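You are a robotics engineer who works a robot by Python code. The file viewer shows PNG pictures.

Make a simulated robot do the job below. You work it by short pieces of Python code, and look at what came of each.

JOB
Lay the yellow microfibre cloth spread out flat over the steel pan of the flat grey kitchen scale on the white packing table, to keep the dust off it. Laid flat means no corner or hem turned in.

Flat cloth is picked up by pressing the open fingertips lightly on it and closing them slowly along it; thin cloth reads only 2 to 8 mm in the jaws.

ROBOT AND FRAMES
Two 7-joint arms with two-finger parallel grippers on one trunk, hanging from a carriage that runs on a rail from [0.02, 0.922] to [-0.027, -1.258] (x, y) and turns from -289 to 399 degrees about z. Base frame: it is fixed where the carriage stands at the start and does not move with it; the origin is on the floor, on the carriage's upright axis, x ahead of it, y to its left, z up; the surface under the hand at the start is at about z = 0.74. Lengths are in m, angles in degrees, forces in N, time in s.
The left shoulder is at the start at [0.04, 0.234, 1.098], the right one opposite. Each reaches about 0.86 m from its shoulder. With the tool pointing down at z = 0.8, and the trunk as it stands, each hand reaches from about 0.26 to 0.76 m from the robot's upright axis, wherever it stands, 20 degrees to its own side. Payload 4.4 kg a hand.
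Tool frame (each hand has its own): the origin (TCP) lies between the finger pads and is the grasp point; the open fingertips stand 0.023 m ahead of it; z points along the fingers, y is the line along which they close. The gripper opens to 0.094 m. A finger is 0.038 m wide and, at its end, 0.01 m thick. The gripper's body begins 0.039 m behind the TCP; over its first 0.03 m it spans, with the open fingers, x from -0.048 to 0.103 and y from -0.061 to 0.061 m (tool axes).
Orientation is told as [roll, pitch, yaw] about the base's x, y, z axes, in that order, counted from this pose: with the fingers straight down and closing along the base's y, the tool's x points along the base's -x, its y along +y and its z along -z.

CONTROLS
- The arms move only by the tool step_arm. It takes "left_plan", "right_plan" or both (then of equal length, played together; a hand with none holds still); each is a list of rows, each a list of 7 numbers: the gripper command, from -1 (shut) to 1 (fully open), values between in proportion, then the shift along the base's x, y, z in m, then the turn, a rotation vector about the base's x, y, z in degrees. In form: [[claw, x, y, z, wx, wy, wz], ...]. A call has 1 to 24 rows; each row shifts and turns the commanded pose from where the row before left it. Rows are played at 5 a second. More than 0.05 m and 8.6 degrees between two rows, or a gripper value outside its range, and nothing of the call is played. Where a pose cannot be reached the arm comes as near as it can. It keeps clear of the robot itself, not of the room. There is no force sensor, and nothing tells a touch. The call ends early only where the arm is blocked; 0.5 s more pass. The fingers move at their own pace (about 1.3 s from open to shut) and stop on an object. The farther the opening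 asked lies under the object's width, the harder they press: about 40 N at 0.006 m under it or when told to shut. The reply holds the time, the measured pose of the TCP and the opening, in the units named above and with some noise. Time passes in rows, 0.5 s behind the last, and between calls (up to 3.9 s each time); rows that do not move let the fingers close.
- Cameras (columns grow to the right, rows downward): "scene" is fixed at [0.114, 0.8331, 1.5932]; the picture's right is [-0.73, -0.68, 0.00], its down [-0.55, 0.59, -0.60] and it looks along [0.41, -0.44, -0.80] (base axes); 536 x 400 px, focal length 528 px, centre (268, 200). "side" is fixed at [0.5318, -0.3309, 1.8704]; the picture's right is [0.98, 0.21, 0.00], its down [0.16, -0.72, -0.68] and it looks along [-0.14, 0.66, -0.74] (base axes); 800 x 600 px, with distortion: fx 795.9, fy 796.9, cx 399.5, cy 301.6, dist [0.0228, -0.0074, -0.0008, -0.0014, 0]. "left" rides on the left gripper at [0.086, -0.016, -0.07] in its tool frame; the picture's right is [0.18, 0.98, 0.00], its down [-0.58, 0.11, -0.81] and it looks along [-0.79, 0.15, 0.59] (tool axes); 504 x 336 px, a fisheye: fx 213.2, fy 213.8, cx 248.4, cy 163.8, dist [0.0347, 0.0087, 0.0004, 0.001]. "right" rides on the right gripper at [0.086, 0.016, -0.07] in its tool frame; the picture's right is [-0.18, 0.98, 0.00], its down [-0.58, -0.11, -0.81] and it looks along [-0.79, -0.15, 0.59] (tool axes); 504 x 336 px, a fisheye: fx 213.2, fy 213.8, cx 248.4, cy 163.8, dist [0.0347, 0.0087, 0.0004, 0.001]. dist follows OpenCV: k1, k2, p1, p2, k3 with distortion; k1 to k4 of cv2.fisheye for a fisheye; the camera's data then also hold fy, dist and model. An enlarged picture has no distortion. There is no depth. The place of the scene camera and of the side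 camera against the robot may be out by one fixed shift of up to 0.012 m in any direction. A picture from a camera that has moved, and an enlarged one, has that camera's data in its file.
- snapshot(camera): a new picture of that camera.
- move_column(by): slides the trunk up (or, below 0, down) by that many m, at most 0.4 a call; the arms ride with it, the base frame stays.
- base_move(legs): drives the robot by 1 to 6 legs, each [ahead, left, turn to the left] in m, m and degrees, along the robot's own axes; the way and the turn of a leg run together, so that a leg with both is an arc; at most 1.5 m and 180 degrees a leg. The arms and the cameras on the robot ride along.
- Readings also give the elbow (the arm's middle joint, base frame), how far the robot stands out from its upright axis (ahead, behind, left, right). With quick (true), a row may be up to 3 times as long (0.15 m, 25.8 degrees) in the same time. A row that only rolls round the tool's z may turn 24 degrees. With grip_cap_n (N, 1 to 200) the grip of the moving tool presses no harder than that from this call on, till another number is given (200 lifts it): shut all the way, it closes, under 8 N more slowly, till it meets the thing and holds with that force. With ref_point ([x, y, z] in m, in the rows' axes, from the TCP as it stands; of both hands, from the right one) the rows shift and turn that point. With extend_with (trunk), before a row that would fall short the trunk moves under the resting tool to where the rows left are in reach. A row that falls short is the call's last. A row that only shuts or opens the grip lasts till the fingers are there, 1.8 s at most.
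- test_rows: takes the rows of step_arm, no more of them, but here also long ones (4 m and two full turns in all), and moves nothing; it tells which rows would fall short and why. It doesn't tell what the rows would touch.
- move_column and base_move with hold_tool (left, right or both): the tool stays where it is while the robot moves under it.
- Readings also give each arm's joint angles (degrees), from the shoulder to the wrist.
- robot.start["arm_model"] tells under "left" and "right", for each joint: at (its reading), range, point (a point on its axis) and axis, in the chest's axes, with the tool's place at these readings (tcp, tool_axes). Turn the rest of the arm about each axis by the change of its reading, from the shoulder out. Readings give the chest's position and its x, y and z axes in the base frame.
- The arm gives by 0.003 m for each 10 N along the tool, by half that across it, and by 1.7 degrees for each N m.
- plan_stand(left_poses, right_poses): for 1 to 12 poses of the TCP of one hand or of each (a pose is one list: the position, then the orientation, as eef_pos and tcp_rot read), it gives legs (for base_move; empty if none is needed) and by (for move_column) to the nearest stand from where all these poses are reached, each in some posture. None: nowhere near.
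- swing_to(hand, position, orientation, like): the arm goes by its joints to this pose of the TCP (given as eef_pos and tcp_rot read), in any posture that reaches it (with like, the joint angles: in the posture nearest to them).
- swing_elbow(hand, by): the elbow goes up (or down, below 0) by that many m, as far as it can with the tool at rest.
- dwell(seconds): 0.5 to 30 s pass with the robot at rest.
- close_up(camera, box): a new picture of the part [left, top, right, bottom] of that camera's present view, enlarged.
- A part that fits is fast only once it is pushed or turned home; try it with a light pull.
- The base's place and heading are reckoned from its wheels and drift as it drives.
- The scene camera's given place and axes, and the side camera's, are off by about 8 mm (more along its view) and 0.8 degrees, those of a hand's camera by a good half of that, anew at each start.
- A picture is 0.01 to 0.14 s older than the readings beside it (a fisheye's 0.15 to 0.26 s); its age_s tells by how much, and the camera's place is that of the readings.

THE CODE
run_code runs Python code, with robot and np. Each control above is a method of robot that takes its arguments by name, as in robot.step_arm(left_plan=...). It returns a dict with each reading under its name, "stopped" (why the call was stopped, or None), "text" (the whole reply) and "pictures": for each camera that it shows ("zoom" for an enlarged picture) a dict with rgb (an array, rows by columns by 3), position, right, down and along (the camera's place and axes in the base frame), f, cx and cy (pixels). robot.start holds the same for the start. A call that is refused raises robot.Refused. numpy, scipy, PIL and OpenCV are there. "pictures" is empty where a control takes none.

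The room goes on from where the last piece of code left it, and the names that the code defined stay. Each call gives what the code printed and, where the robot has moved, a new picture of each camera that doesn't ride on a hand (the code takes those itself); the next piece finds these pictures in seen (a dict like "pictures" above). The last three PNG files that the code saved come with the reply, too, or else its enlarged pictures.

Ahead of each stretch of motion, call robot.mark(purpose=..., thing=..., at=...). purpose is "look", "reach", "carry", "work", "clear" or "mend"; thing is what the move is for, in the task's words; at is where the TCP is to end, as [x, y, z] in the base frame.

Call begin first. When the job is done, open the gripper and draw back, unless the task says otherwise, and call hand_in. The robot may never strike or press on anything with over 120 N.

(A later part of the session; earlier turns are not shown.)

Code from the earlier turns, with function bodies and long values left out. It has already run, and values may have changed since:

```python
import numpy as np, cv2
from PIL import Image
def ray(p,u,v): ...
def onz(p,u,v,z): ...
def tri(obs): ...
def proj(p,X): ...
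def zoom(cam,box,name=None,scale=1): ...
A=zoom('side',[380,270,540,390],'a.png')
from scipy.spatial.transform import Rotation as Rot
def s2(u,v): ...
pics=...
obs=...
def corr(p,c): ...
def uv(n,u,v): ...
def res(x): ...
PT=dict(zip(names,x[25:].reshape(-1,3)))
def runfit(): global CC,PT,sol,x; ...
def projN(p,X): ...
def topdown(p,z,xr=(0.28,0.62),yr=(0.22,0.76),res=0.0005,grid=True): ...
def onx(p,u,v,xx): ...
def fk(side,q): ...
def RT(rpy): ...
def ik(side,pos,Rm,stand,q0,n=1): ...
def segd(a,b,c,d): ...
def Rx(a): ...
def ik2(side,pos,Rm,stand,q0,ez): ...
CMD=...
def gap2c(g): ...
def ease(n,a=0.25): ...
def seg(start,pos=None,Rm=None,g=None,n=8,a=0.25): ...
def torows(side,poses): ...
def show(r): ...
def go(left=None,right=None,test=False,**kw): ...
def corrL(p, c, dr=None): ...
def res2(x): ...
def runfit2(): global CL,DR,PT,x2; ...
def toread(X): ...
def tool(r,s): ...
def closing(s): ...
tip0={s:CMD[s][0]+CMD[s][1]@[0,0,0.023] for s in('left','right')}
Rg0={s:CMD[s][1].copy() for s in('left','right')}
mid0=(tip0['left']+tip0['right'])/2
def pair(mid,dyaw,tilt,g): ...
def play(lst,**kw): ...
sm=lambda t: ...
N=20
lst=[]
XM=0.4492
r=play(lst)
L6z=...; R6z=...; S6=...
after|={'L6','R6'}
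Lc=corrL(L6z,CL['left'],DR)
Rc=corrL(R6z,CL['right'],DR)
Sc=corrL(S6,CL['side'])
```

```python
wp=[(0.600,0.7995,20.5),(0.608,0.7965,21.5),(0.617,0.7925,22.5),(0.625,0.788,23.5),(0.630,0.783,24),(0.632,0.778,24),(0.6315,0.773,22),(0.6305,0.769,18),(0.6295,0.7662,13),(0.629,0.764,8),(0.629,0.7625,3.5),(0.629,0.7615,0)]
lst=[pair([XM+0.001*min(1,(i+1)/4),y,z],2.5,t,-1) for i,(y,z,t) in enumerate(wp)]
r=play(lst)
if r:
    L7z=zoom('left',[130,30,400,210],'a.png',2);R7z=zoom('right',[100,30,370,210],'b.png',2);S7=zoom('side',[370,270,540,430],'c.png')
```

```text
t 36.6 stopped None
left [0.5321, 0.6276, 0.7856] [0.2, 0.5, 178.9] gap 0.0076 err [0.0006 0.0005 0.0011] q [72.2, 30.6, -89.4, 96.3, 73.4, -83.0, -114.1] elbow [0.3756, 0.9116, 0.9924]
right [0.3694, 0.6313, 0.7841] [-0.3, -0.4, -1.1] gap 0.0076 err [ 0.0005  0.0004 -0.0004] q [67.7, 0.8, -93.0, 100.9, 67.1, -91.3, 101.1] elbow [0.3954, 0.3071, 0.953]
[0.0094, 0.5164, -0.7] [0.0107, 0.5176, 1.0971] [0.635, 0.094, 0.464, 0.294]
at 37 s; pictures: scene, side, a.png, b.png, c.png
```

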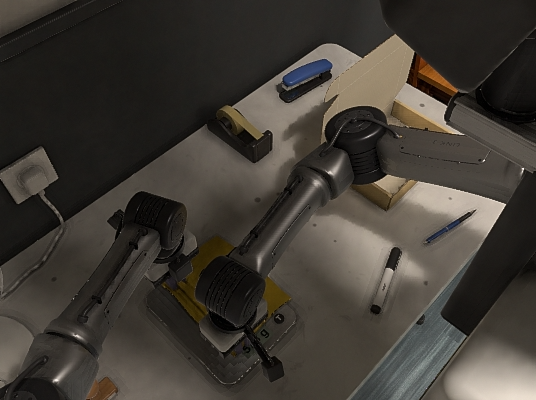

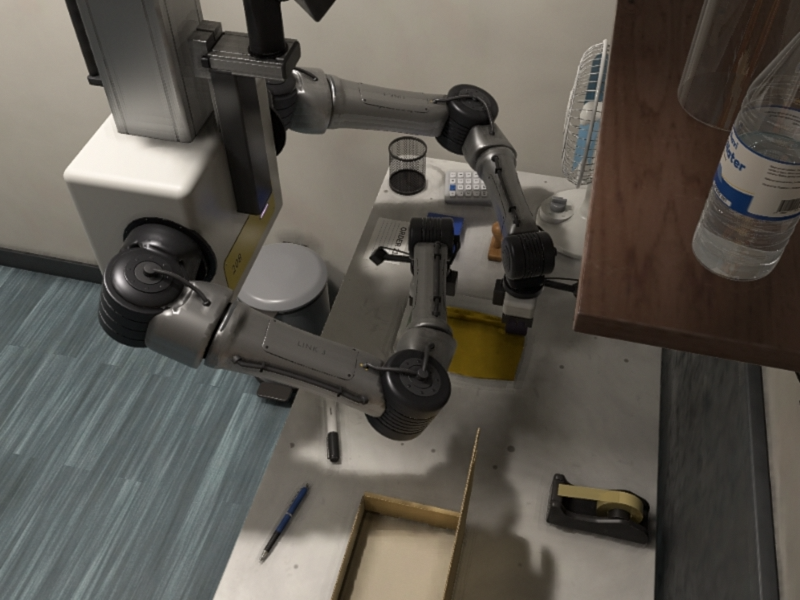

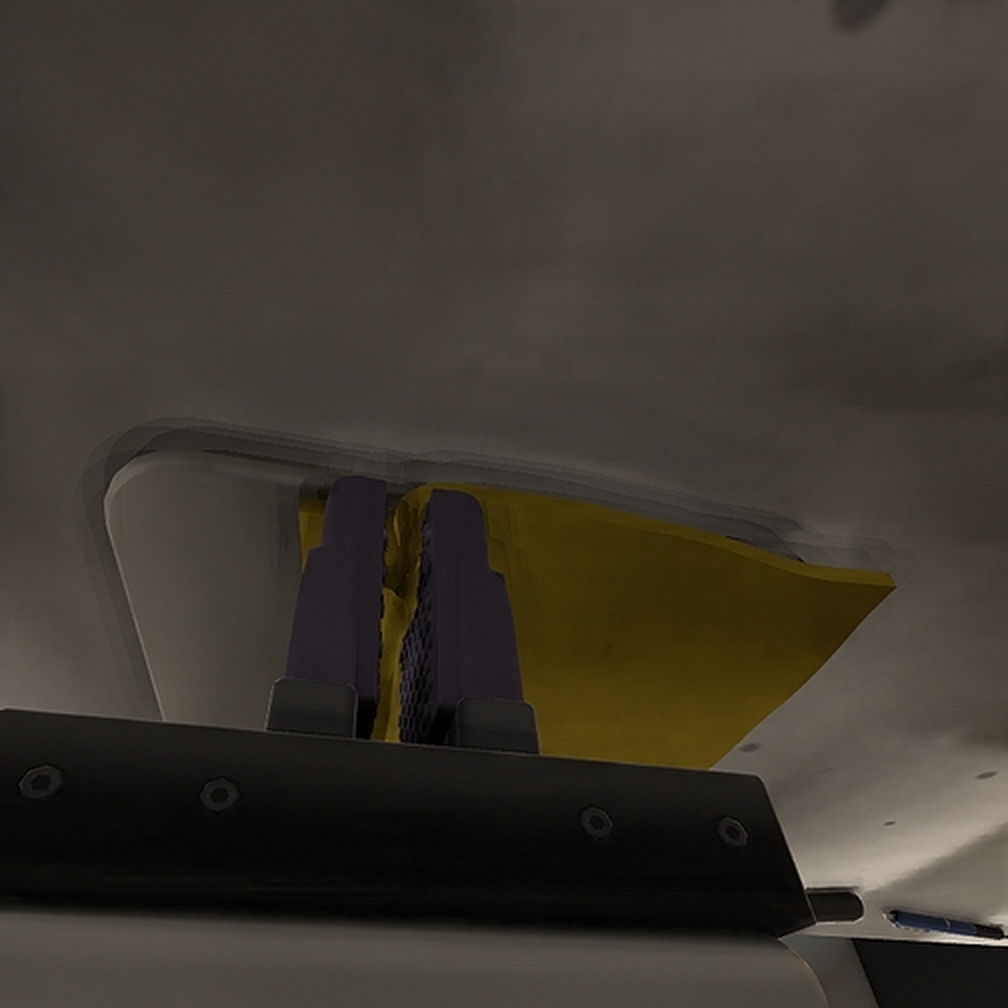

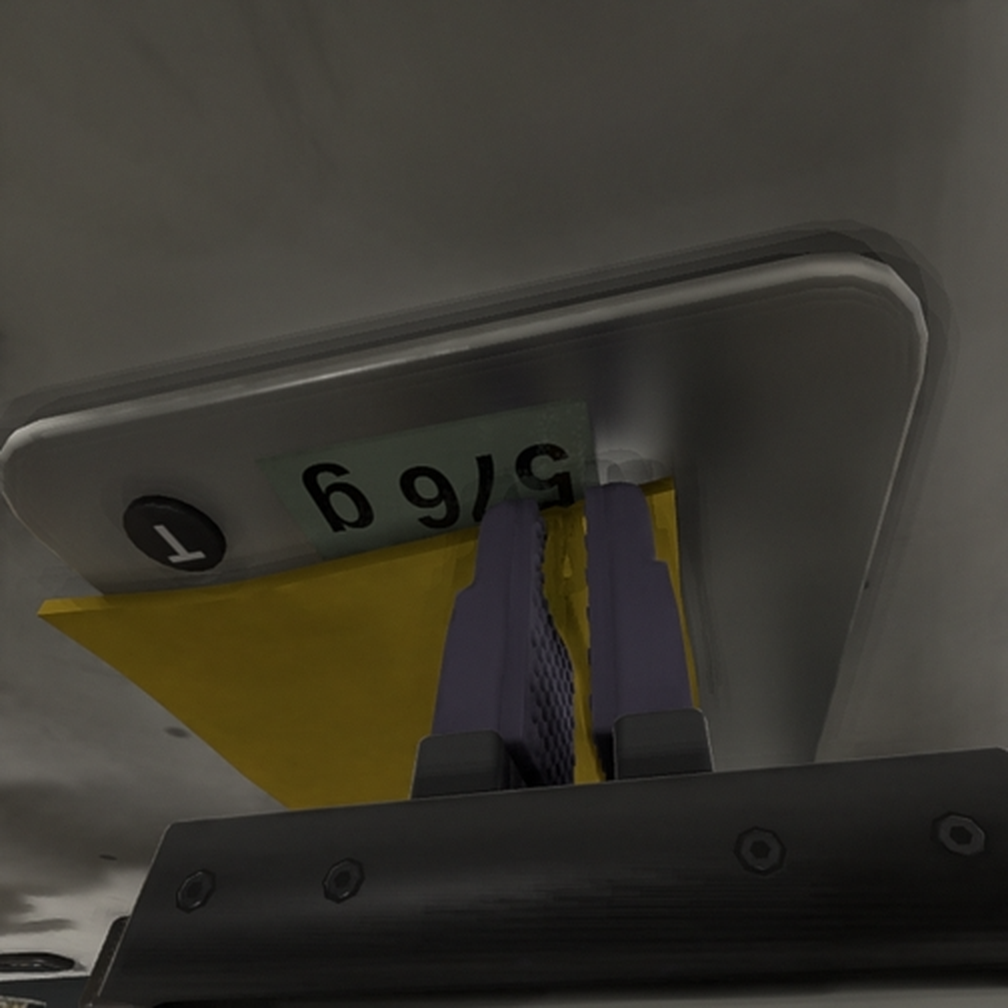

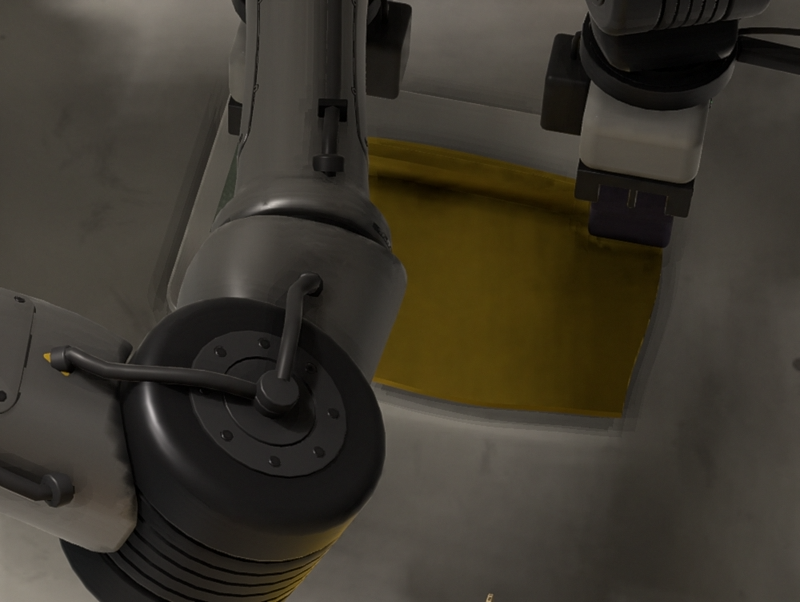

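```python
Lc=corrL(L7z,CL['left'],DR);Rc=corrL(R7z,CL['right'],DR);Sc=corrL(S7,CL['side'])
print('far trailing',tri([(Lc,*s2(894,585)),(Sc,622,414)]))
print('near trailing',[onz(Rc,*s2(38,613),z) for z in(0.758,0.761)])
print('lead near',onz(Rc,*s2(673,490),0.762),'lead far',onz(Lc,*s2(299,513),0.762))
print('T',onz(Rc,*s2(175,534),0.7583),PT['T'])
Image.fromarray(topdown(Sc,0.761,xr=(0.30,0.58),yr=(0.46,0.74),res=0.0003)).save('a.png')
```

```text
far trailing (array([0.542 , 0.5113, 0.7618]), [0.0004, 0.0004])
near trailing [array([0.3595, 0.5068, 0.758 ]), array([0.3571, 0.5114, 0.761 ])]
lead near [0.3532 0.6534 0.762 ] lead far [0.5418 0.6477 0.762 ]
T [0.3457 0.5554 0.7583] [0.3459 0.555  0.7583]
at 37 s; pictures: a.png
```

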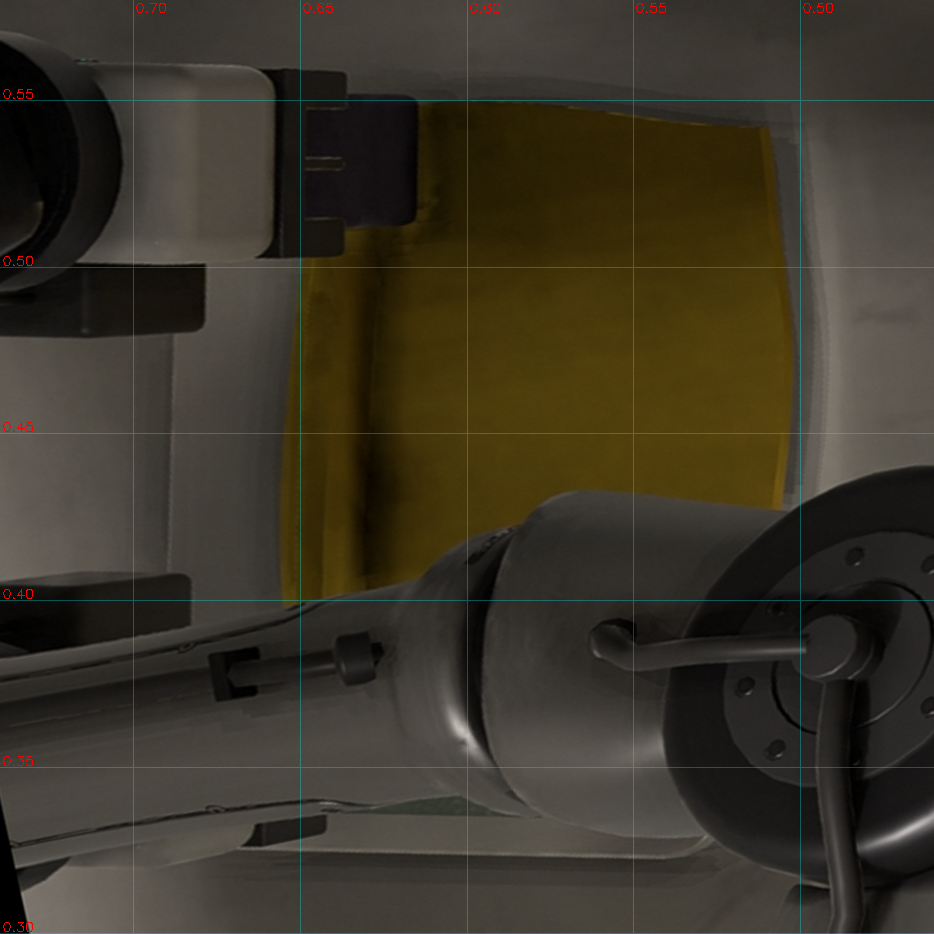

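```python
n=11;plans={}
for s,dz in(('left',0.0),('right',-0.0009)):
    p,Rm,g=CMD[s];plans[s]=[]
    for i in range(n+1):
        gap=0.0076+(0.056-0.0076)*min(1,(i+1)/n);f=i/n
        plans[s].append([p+[0.0005*f,0.028*f+0.0003,dz],Rm,gap2c(gap)])
robot.mark(purpose='work',thing='spread the yellow microfibre cloth flat on the pan',at=[0.532,0.655,0.785])
r=go(plans['left'],plans['right'])
if r:
    L8z=zoom('left',[130,30,400,210],'a.png',2);R8z=zoom('right',[100,30,370,210],'b.png',2);S8=zoom('side',[370,270,540,430],'c.png')
```

```text
t 39.6 stopped None
left [0.5313, 0.6551, 0.786] [0.2, 0.4, 179.0] gap 0.0561 err [-0.0007 -0.0003  0.0015] q [72.0, 34.2, -89.0, 97.8, 73.7, -82.6, -116.1] elbow [0.3653, 0.9373, 0.9959]
right [0.3695, 0.659, 0.7833] [-0.4, -0.1, -1.2] gap 0.0554 err [ 0.0001 -0.0002 -0.0003] q [67.4, -3.3, -92.6, 96.1, 67.4, -91.5, 100.4] elbow [0.3925, 0.3317, 0.9518]
[0.0094, 0.5164, -0.7] [0.0108, 0.5175, 1.097] [0.635, 0.094, 0.487, 0.295]
at 40 s; pictures: scene, side, a.png, b.png, c.png
```

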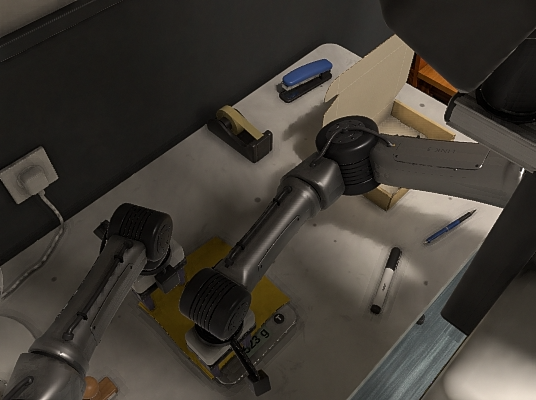

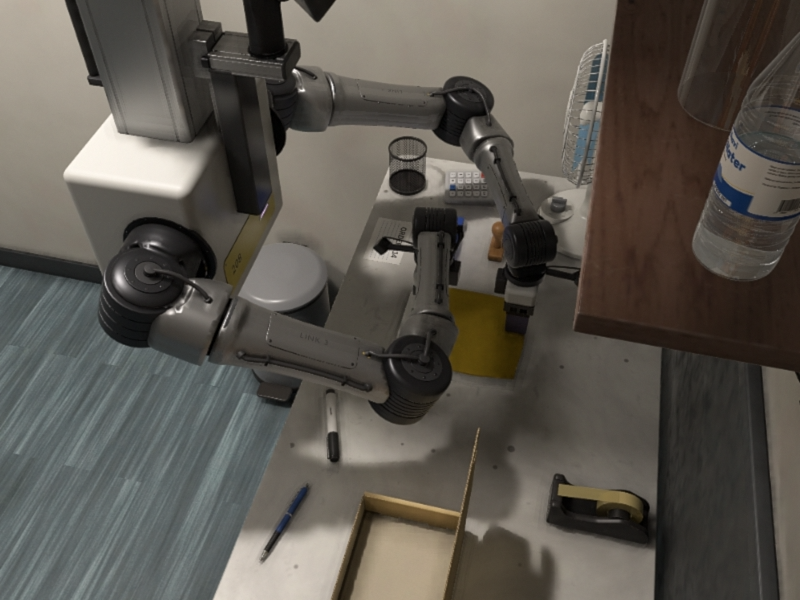

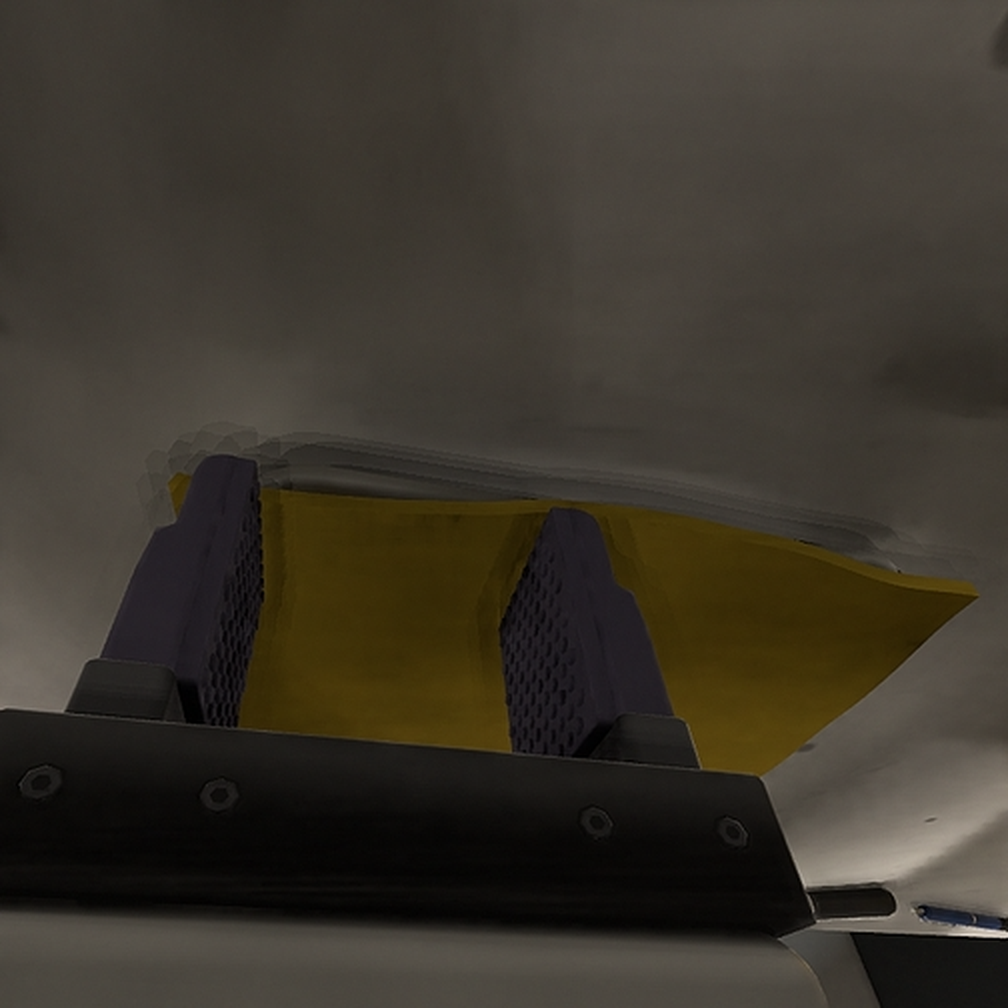

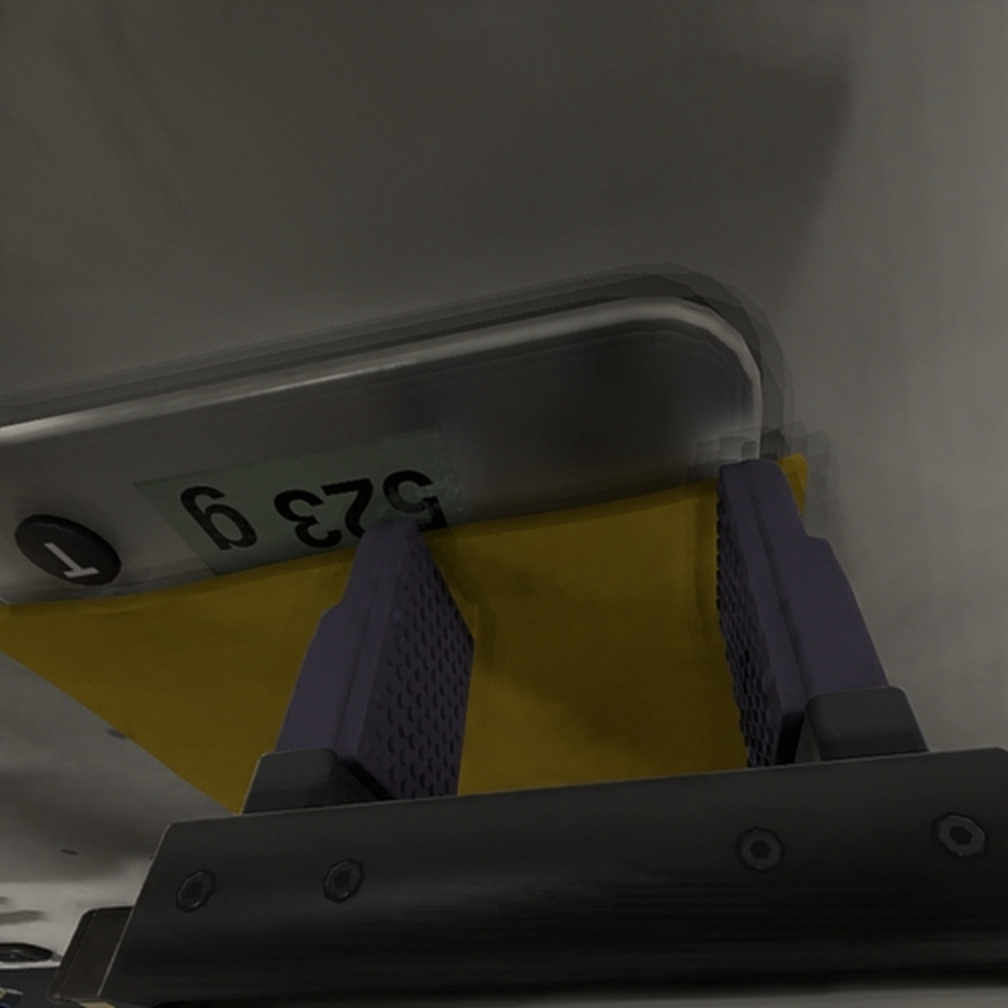

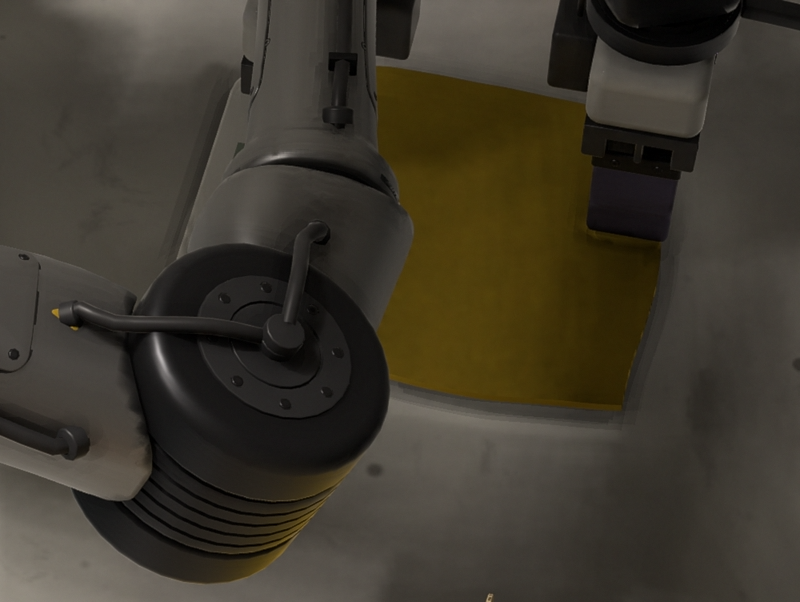

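```python
plans={};N=13
for s,end in(('left',[0.50,0.66,0.94]),('right',[0.33,0.43,0.94])):
    p,Rm,g=CMD[s];end=np.array(end);plans[s]=[]
    for i,e in enumerate(ease(N,0.3)):
        t=(i+1)/N;h=sm((t-0.23)/0.77)
        plans[s].append([np.r_[p[:2]+(end[:2]-p[:2])*h,p[2]+(end[2]-p[2])*e],Rm,g+(1-g)*np.clip((i-2)/7,0,1)])
robot.mark(purpose='clear',thing='yellow microfibre cloth',at=[0.50,0.66,0.94])
r=go(plans['left'],plans['right'])
if r:
    L9z=zoom('left',[130,0,400,160],'a.png',2);R9z=zoom('right',[230,0,450,170],'b.png',2);S9=zoom('side',[370,260,560,410],'c.png')
```

```text
t 42.6 stopped None
left [0.4989, 0.6591, 0.9404] [0.4, 0.3, 179.0] gap 0.0938 err [-0.0011 -0.0009  0.0004] q [84.3, 38.3, -81.8, 110.0, 87.4, -95.5, -109.4] elbow [0.3656, 0.9567, 1.07]
right [0.3296, 0.4304, 0.9416] [0.1, -0.3, -1.0] gap 0.0938 err [-0.0004  0.0004  0.0016] q [83.2, 31.8, -81.8, 137.3, 89.2, -97.3, 105.6] elbow [0.3816, 0.1105, 1.0603]
[0.0094, 0.5164, -0.7] [0.0106, 0.5176, 1.0967] [0.603, 0.094, 0.512, 0.473]
at 43 s; pictures: scene, side, a.png, b.png, c.png
```

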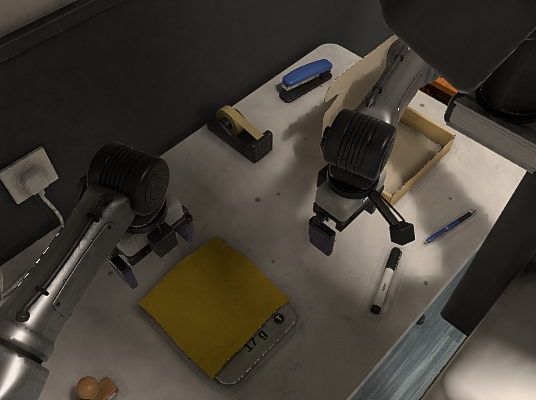

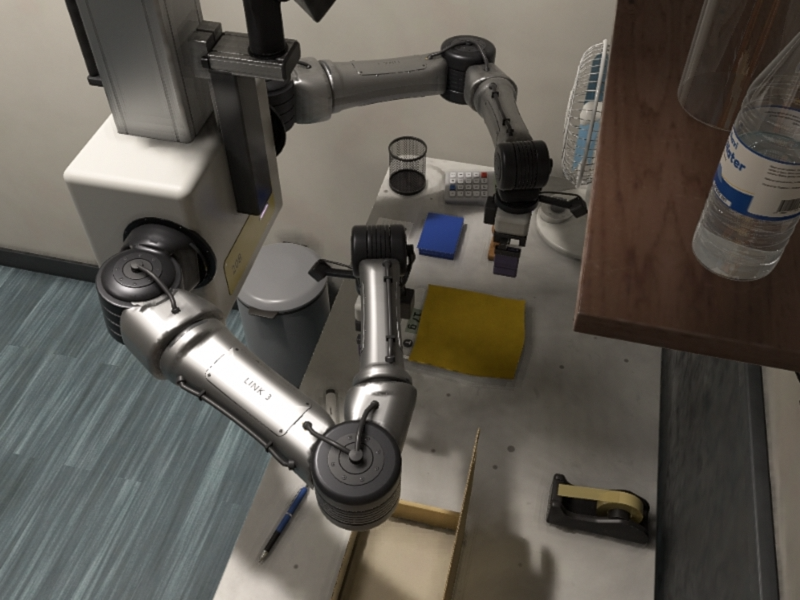

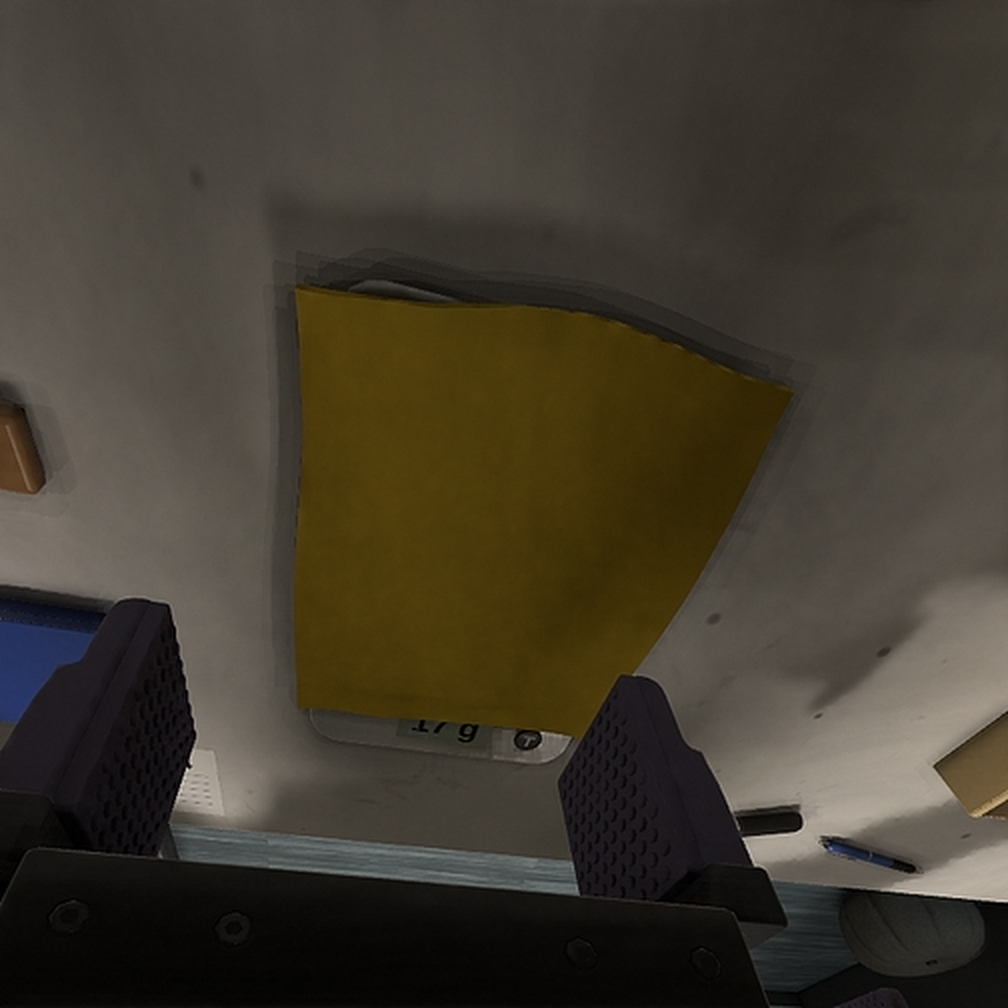

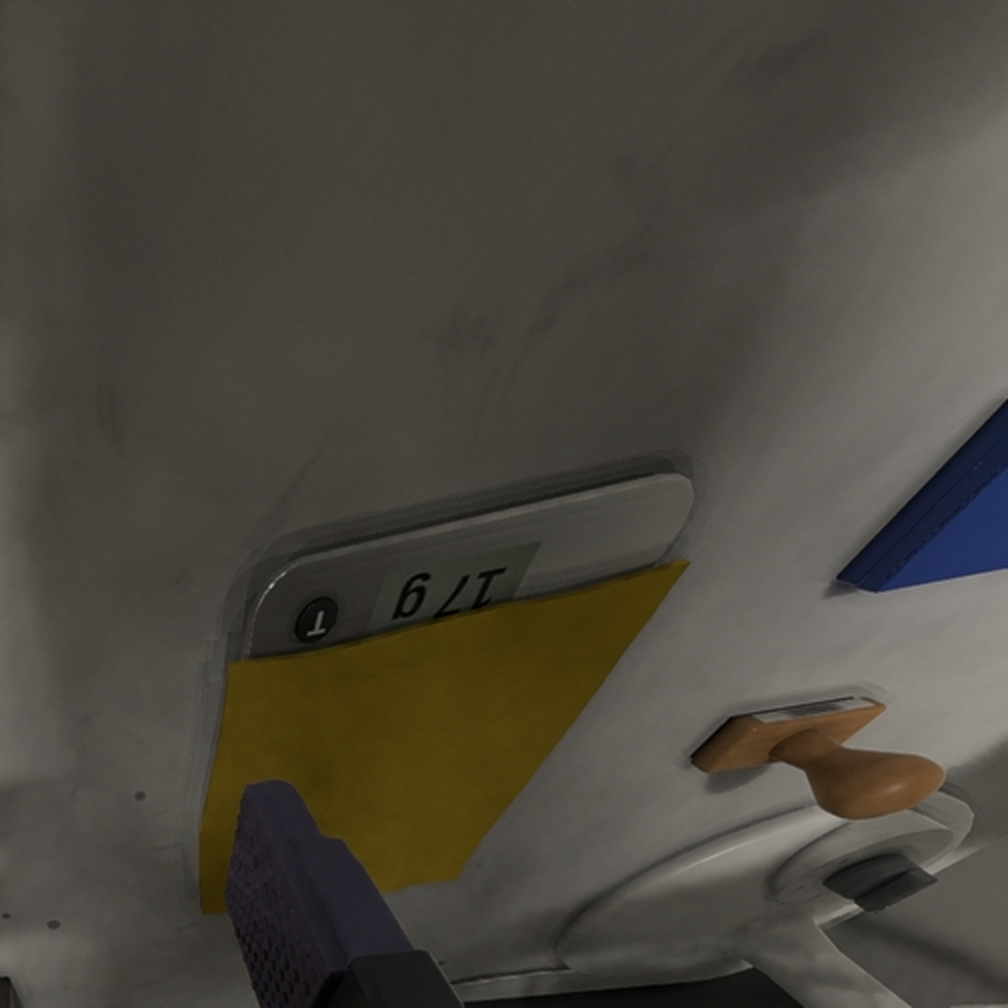

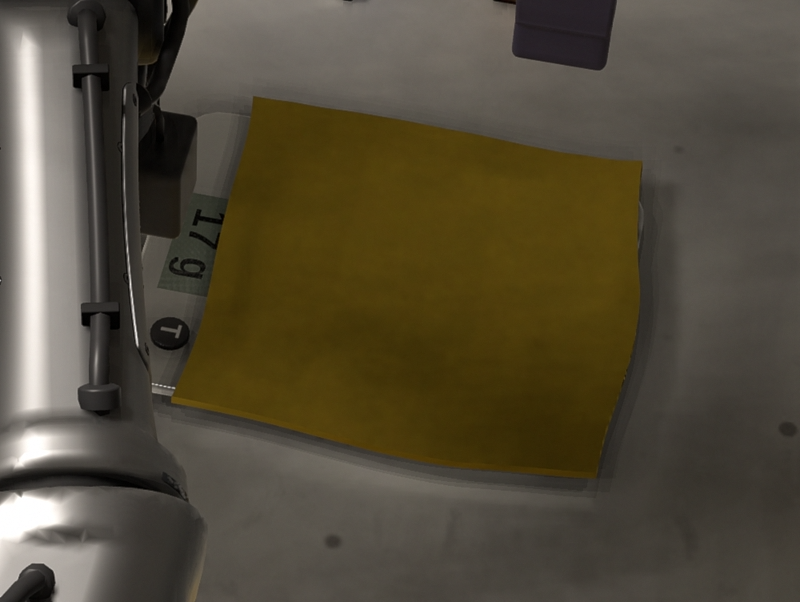

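```python
Sc=corrL(S9,CL['side'])
cs=np.array([onz(Sc,u,v,0.762) for u,v in[(253,97),(642,161),(598,474),(172,399)]]);print(cs,'sides',np.linalg.norm(cs-np.roll(cs,1,0),axis=1),'centre',cs.mean(0))
print('T now',onz(Sc,169,332,0.7583),'before',PT['T'])
Z=zoom('scene',[120,220,320,400],'b.png',2)
a=topdown(corrL(A,CL['side']),0.758,xr=(0.30,0.58),yr=(0.48,0.73),res=0.0005);b=topdown(Sc,0.761,xr=(0.30,0.58),yr=(0.48,0.73),res=0.0005)
Image.fromarray(np.hstack([a,b])).save('a.png')
```

```text
[[0.3548 0.7028 0.762 ]
 [0.5403 0.7013 0.762 ]
 [0.5423 0.515  0.762 ]
 [0.3553 0.5157 0.762 ]] sides [0.1871 0.1855 0.1863 0.187 ] centre [0.4482 0.6087 0.762 ]
T now [0.3455 0.5555 0.7583] before [0.3459 0.555  0.7583]
at 43 s; pictures: b.png, a.png
```

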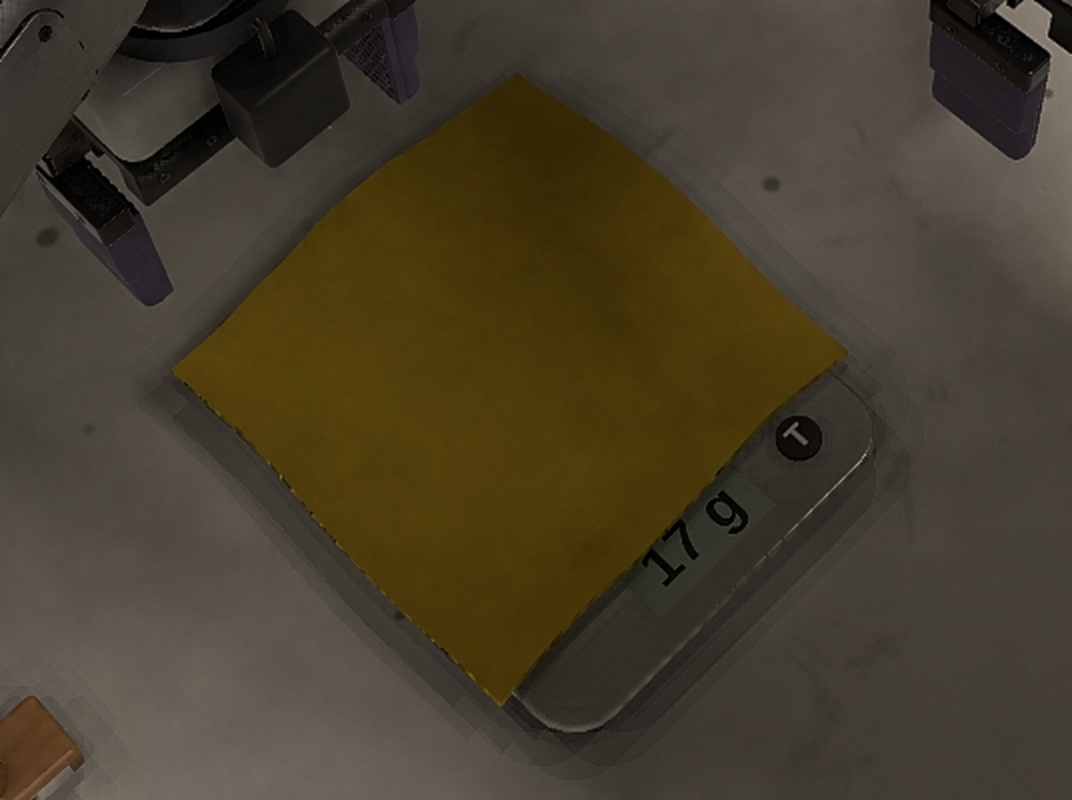

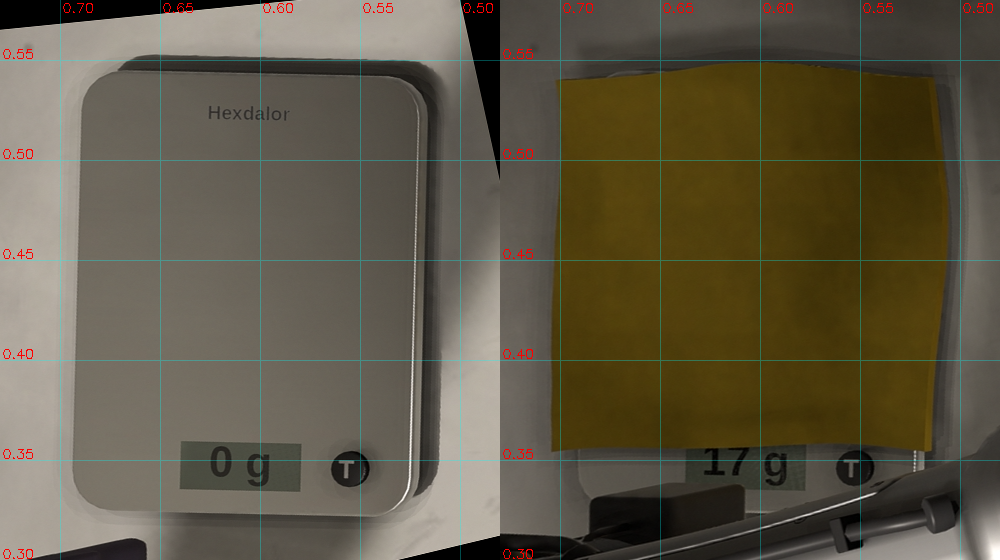

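Request:
hand_in()

```text
Handed in.
```

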